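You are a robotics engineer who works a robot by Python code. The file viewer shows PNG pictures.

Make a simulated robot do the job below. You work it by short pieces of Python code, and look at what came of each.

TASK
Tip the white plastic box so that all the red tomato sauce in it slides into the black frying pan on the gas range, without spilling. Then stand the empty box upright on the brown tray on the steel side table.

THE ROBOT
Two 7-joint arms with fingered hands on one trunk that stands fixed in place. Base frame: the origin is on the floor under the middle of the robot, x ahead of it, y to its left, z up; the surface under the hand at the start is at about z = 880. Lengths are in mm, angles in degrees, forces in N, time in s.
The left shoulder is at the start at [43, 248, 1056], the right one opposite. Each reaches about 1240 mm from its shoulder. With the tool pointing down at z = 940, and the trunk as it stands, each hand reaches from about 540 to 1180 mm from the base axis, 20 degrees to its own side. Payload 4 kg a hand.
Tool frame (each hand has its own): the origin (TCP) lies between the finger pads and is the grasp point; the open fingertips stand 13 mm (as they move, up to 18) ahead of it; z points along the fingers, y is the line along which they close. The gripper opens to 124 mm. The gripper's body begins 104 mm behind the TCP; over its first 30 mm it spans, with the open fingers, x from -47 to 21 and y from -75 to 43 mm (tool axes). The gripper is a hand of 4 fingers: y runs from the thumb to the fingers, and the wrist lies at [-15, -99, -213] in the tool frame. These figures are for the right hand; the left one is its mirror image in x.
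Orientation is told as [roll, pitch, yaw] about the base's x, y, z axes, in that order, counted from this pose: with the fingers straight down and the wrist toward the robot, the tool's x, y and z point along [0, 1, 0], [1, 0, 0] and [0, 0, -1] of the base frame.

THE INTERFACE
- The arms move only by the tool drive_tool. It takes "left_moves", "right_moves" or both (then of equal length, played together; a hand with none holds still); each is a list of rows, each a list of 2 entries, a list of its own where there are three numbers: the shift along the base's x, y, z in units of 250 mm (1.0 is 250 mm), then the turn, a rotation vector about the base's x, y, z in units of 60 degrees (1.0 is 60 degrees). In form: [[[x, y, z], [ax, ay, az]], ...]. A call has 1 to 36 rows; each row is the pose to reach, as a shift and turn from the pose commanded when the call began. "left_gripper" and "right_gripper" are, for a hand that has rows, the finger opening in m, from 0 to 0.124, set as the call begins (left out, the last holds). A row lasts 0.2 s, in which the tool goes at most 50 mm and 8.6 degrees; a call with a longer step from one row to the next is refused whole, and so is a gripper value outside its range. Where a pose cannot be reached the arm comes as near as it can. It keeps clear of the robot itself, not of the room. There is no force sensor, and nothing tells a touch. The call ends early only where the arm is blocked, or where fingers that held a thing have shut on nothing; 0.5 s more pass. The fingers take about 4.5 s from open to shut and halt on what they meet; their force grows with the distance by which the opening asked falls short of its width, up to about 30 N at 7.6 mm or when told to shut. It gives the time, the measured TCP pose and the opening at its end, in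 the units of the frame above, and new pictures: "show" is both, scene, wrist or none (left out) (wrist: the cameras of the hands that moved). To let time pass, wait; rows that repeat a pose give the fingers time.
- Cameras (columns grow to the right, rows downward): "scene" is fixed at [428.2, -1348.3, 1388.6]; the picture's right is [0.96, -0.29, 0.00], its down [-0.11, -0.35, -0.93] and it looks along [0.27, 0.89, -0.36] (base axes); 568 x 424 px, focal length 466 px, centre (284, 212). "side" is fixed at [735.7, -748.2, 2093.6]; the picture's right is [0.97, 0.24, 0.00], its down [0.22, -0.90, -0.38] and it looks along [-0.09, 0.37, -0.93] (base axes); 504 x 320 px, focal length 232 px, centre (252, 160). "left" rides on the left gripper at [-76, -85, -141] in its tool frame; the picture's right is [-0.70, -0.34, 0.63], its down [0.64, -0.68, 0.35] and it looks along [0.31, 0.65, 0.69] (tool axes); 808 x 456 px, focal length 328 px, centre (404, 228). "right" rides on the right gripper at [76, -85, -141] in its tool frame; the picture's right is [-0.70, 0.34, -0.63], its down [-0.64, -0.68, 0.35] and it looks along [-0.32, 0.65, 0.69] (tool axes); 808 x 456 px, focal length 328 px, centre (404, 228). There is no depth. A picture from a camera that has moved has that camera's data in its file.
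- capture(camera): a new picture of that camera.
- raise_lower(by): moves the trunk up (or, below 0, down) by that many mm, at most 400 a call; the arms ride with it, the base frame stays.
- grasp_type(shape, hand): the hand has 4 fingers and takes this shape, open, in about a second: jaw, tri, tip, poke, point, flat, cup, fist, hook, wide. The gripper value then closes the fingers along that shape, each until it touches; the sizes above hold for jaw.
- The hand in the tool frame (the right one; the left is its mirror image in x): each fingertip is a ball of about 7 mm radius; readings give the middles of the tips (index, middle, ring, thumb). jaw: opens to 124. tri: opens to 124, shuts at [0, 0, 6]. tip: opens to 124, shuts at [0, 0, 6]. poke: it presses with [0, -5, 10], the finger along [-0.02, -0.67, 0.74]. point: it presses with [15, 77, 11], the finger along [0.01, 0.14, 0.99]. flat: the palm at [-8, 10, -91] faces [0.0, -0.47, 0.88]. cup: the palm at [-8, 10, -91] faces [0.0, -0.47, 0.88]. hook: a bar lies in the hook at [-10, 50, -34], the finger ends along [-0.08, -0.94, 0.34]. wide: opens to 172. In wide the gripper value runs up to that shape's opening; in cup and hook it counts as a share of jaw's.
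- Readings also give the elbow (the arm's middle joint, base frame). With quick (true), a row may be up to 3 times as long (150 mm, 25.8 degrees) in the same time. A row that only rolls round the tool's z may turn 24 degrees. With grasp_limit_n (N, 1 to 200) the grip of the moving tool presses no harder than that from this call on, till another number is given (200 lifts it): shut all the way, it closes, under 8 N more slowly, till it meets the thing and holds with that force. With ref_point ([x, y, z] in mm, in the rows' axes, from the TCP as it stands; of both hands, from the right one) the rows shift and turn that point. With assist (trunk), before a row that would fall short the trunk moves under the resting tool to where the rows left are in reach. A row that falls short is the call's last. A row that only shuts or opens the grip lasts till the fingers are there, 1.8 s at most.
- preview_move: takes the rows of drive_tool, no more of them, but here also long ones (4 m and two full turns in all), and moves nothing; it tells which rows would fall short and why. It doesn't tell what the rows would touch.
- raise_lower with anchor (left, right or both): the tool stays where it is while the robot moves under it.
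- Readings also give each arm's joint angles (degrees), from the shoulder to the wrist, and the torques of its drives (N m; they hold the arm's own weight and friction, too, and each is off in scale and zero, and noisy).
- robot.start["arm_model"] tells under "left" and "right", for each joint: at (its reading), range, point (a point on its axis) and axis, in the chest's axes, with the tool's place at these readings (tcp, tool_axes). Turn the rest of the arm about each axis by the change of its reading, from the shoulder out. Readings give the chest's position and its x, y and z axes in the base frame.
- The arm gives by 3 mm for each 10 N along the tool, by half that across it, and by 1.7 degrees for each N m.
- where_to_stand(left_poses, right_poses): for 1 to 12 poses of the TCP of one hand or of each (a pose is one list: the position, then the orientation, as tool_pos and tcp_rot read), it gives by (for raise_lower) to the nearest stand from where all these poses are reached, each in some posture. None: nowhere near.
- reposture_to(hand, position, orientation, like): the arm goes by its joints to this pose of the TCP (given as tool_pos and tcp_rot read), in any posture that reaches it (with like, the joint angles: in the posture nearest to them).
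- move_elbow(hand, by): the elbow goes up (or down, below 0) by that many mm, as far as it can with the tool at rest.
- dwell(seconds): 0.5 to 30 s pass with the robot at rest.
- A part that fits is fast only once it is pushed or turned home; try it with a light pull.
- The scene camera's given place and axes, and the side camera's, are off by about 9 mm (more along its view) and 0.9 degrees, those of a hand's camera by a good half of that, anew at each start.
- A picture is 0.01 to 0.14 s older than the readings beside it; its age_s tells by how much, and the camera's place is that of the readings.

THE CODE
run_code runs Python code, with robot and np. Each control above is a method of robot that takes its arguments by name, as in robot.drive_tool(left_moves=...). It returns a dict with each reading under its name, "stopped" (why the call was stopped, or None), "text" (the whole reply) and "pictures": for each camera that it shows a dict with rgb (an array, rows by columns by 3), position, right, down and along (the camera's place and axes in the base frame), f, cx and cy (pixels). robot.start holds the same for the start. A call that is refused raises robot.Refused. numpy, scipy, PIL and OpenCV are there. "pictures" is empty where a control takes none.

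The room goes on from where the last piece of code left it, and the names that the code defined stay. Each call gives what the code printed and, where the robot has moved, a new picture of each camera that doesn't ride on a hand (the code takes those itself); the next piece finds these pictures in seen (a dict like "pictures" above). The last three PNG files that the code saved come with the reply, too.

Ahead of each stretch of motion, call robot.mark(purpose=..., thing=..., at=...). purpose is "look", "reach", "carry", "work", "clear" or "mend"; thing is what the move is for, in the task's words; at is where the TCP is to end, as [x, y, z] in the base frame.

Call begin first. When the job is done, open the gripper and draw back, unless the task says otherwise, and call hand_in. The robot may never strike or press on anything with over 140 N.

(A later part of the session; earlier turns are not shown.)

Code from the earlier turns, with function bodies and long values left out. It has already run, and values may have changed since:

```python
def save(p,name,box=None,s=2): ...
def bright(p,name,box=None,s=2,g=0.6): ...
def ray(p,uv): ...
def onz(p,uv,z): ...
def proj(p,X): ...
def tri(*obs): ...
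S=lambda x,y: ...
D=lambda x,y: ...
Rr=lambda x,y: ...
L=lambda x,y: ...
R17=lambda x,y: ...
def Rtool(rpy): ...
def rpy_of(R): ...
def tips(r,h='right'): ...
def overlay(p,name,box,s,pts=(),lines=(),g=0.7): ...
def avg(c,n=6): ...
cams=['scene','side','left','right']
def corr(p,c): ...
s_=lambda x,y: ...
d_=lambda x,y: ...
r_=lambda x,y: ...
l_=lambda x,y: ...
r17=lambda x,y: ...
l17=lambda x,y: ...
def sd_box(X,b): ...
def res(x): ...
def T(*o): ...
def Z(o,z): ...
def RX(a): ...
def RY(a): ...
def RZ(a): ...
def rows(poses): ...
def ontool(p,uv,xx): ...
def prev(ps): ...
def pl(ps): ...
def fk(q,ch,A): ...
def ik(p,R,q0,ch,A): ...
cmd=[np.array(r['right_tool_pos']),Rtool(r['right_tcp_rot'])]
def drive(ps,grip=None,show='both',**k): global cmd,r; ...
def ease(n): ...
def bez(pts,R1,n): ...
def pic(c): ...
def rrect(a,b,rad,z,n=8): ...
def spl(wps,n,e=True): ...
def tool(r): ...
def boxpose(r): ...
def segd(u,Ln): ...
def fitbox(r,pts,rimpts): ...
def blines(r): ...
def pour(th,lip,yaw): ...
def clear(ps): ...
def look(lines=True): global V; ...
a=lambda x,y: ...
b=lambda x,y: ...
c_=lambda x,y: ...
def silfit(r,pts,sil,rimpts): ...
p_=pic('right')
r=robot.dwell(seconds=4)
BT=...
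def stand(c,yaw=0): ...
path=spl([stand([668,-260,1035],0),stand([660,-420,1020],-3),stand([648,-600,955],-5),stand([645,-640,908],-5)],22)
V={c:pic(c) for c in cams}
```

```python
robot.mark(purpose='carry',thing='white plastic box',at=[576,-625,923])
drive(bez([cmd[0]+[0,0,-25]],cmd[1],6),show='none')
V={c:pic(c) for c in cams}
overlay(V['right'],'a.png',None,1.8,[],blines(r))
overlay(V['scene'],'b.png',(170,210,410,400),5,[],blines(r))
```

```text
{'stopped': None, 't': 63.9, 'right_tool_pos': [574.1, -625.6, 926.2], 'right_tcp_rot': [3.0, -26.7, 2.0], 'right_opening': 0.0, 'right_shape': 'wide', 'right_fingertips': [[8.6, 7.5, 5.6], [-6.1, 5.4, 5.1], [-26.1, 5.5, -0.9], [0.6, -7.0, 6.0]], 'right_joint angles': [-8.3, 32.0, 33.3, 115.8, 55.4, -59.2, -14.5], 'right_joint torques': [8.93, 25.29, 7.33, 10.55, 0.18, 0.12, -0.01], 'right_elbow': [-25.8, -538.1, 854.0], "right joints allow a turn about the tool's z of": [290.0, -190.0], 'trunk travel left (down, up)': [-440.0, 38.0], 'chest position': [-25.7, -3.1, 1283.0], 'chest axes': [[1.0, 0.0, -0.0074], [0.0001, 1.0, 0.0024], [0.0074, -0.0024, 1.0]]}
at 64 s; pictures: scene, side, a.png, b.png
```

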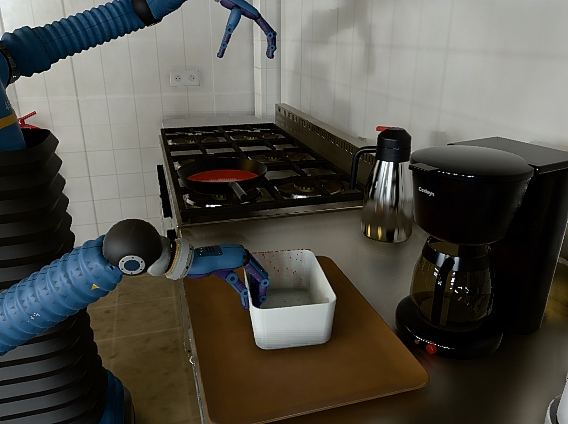

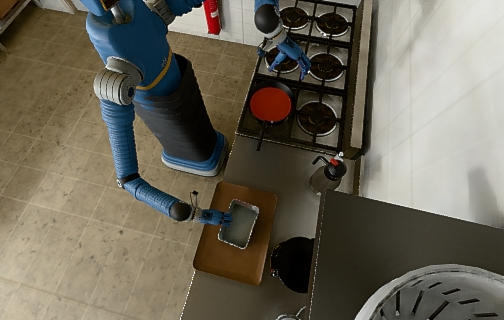

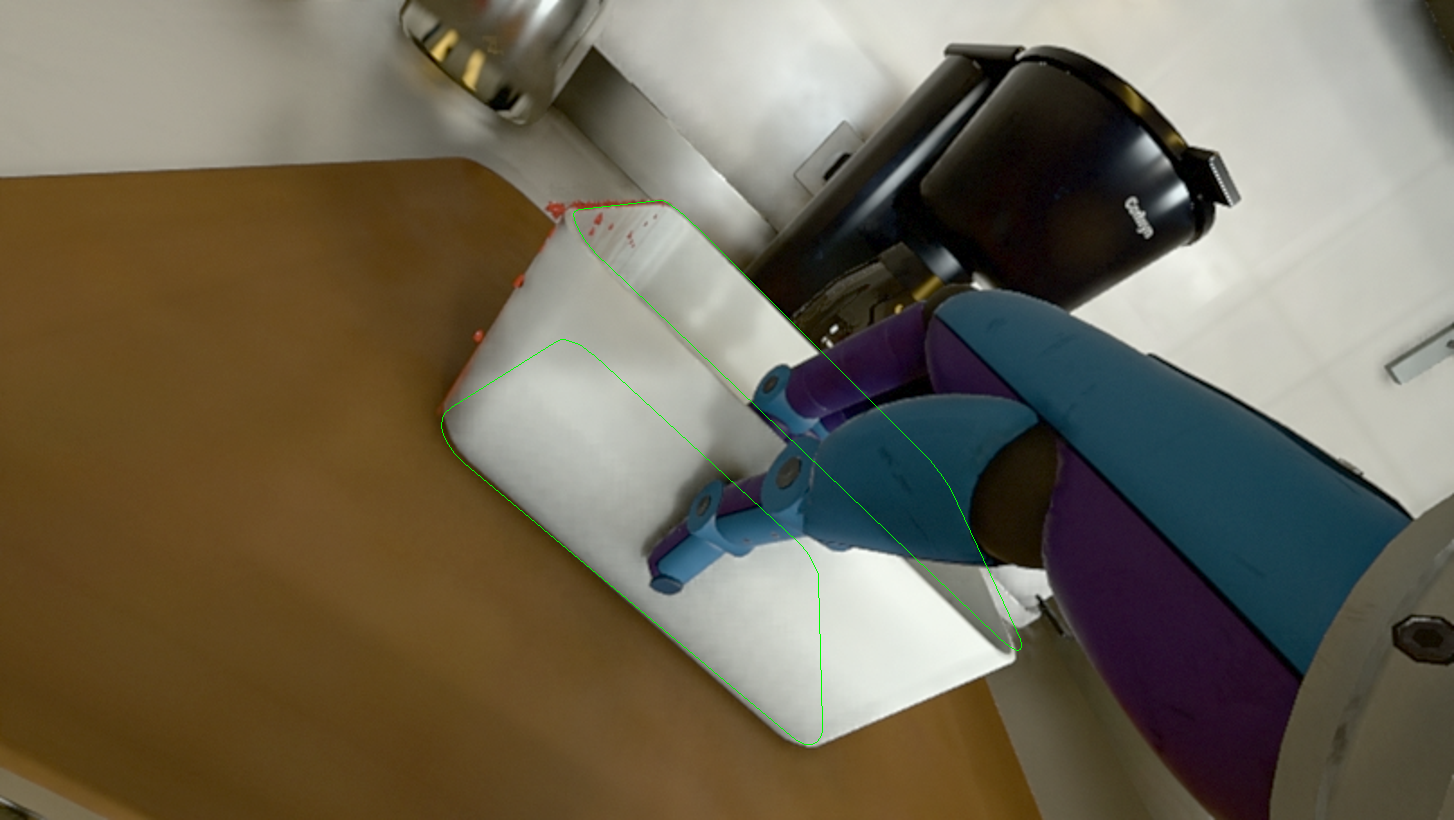

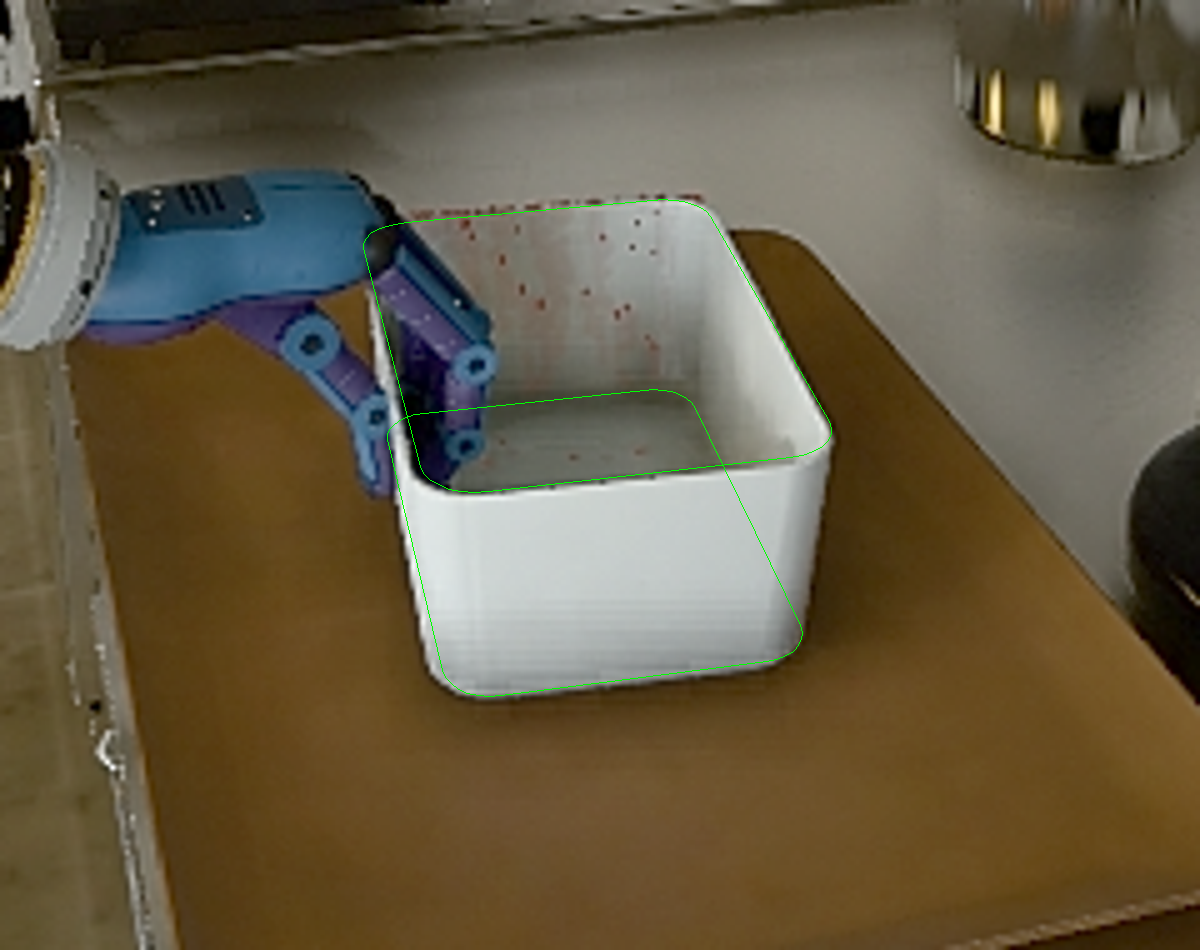

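```python
robot.mark(purpose='clear',thing='white plastic box',at=[520,-627,1100])
drive([tuple(cmd)],grip=0.042,show='none')
if r['right_opening']>28:
    g=cmd[0].copy()
    drive(spl([(g+[-2,0,75],cmd[1]),(g+[-18,0,130],cmd[1]),(g+[-56,0,178],cmd[1])],10),show='none')
V={c:pic(c) for c in cams}
overlay(V['right'],'a.png',None,1.8)
overlay(V['scene'],'b.png',(140,110,440,400),4)
overlay(V['side'],'c.png',(180,60,360,300),5)
```

```text
{'stopped': None, 't': 65.5, 'right_tool_pos': [575.0, -625.4, 924.0], 'right_tcp_rot': [3.1, -26.7, 2.0], 'right_opening': 42.5, 'right_shape': 'wide', 'right_fingertips': [[8.3, 27.5, 5.5], [-8.5, 28.3, 4.9], [-25.8, 28.9, 0.6], [0.4, -29.1, 6.6]], 'right_joint angles': [-8.4, 31.9, 33.3, 115.8, 55.4, -59.1, -14.6], 'right_joint torques': [11.27, 28.39, 9.88, 12.28, 0.28, 1.12, 0.04], 'right_elbow': [-27.2, -538.8, 852.7], "right joints allow a turn about the tool's z of": [290.0, -190.0], 'trunk travel left (down, up)': [-440.0, 38.0], 'chest position': [-25.4, -3.3, 1282.9], 'chest axes': [[1.0, 0.0, -0.0077], [0.0, 1.0, 0.0025], [0.0077, -0.0025, 1.0]]}
{'stopped': None, 't': 67.8, 'right_tool_pos': [519.7, -624.1, 1102.1], 'right_tcp_rot': [3.0, -26.9, 2.2], 'right_opening': 42.3, 'right_shape': 'wide', 'right_fingertips': [[8.3, 27.5, 5.5], [-8.5, 28.3, 4.9], [-25.8, 28.9, 0.6], [0.6, -29.9, 7.3]], 'right_joint angles': [-5.8, 41.0, 43.5, 126.2, 61.7, -74.4, -2.3], 'right_joint torques': [10.3, 32.59, 9.68, 7.34, 0.21, 1.06, 0.04], 'right_elbow': [-1.7, -606.8, 906.0], "right joints allow a turn about the tool's z of": [80.0, -190.0], 'trunk travel left (down, up)': [-440.0, 38.0], 'chest position': [-25.7, -4.2, 1282.4], 'chest axes': [[1.0, 0.0001, -0.0075], [-0.0001, 1.0, 0.0028], [0.0075, -0.0028, 1.0]]}
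at 68 s; pictures: scene, side, a.png, b.png, c.png
```

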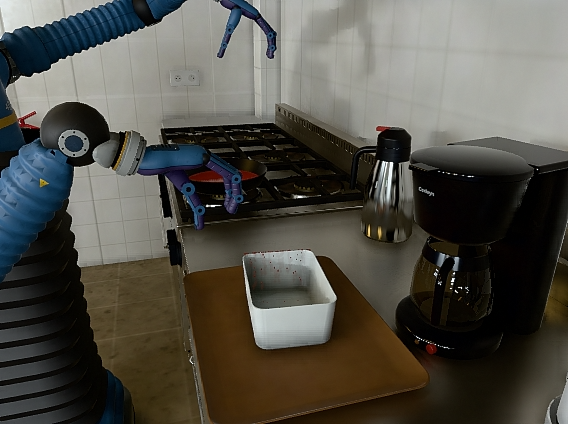

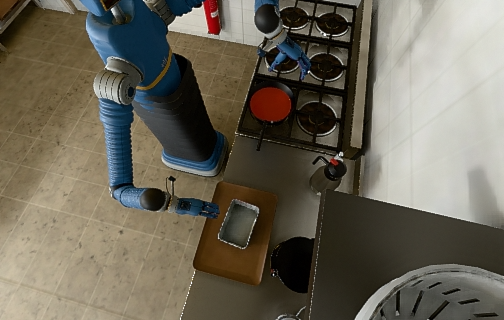

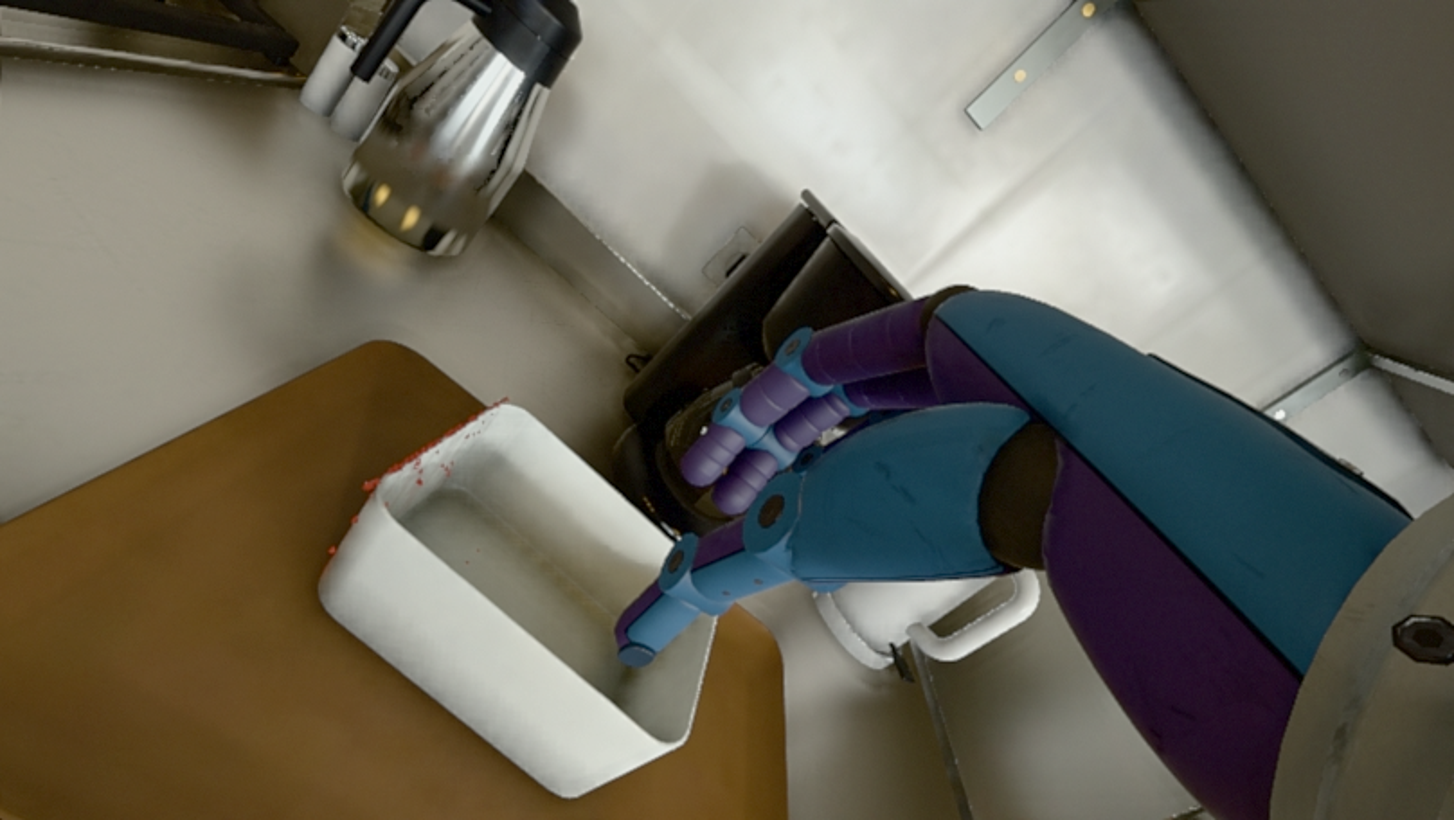

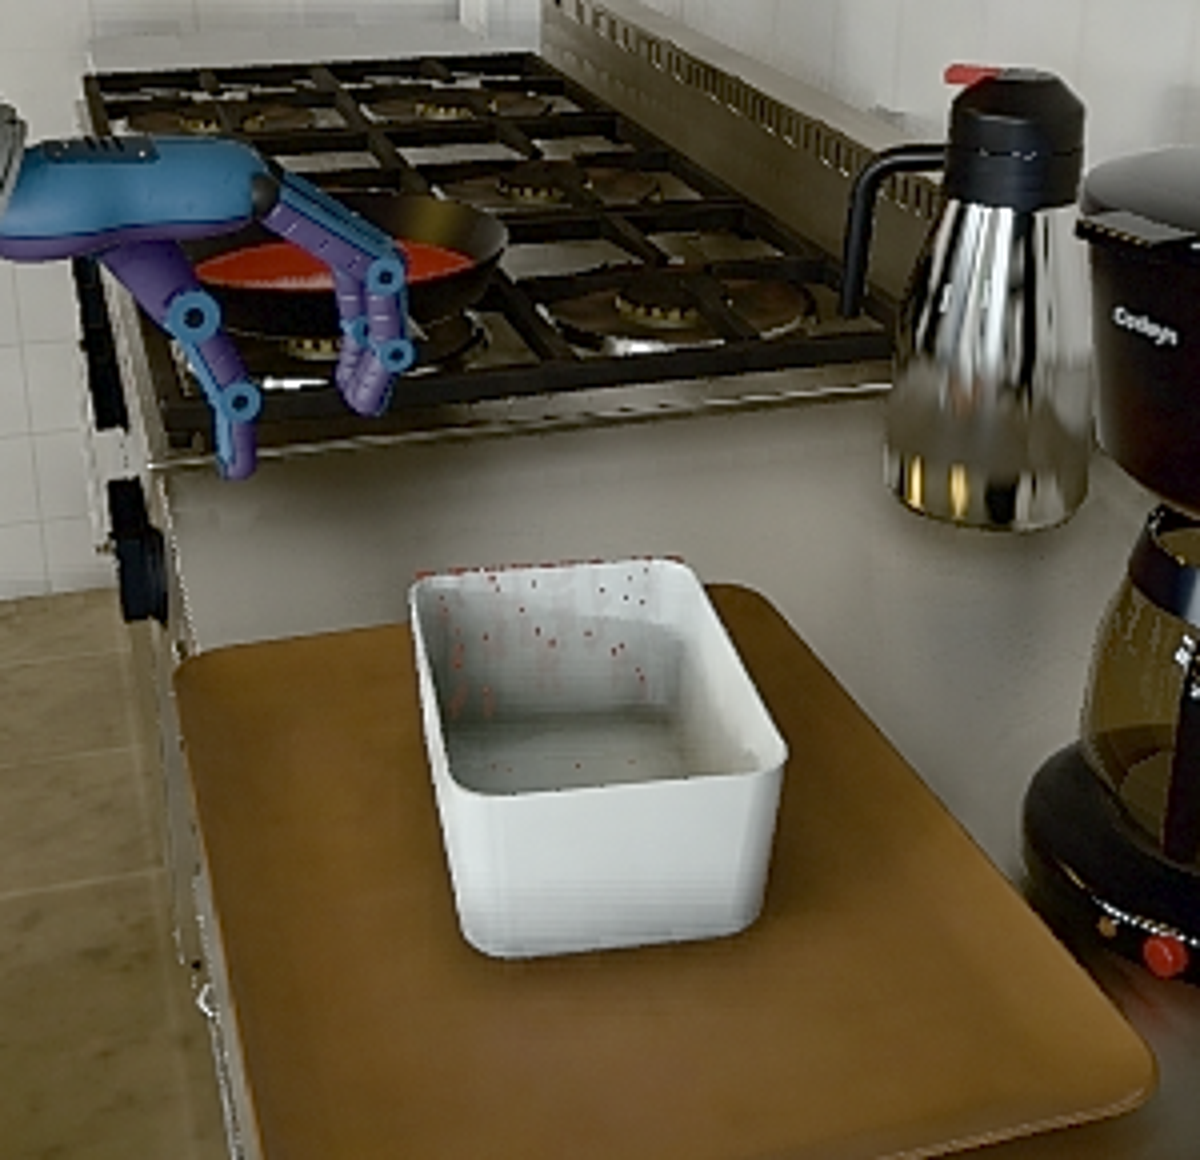

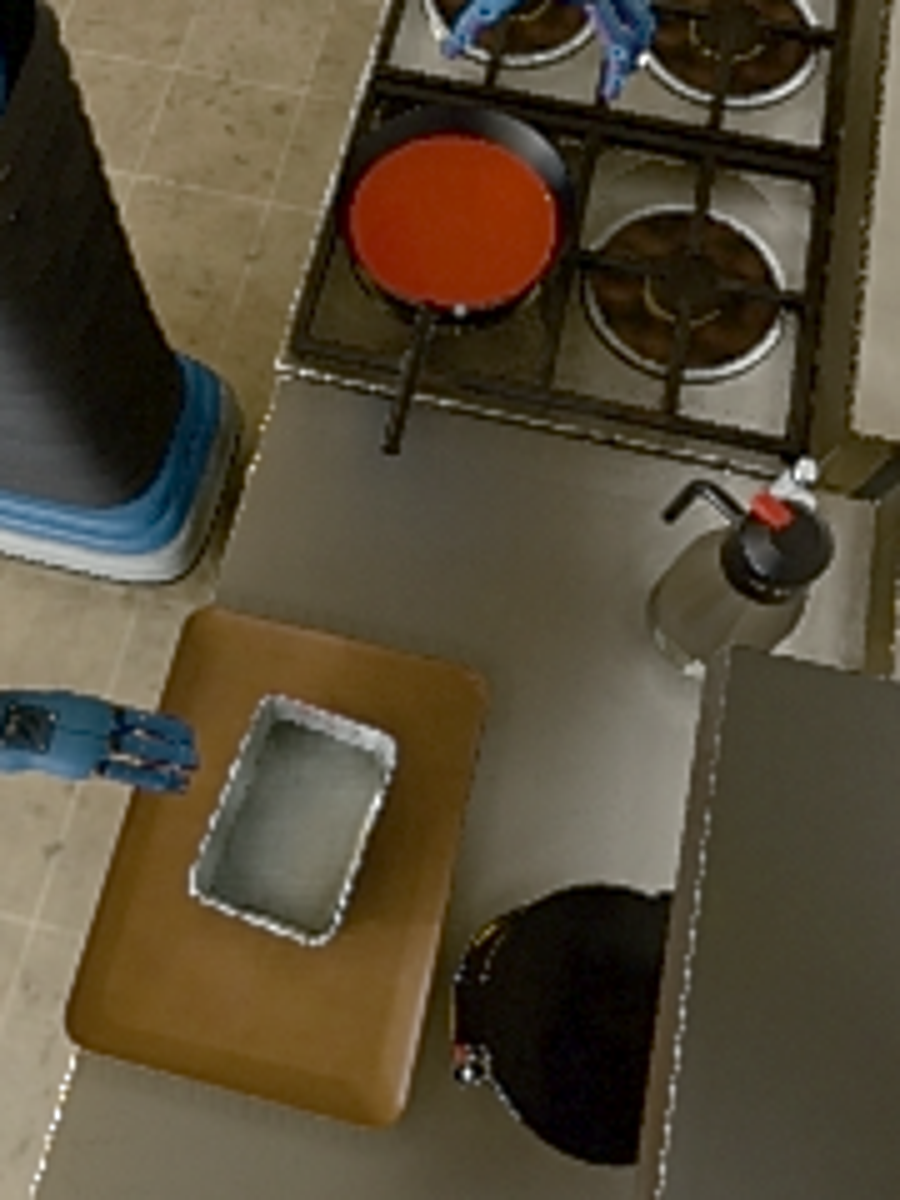

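Request:
hand_in()

```text
Handed in.
```

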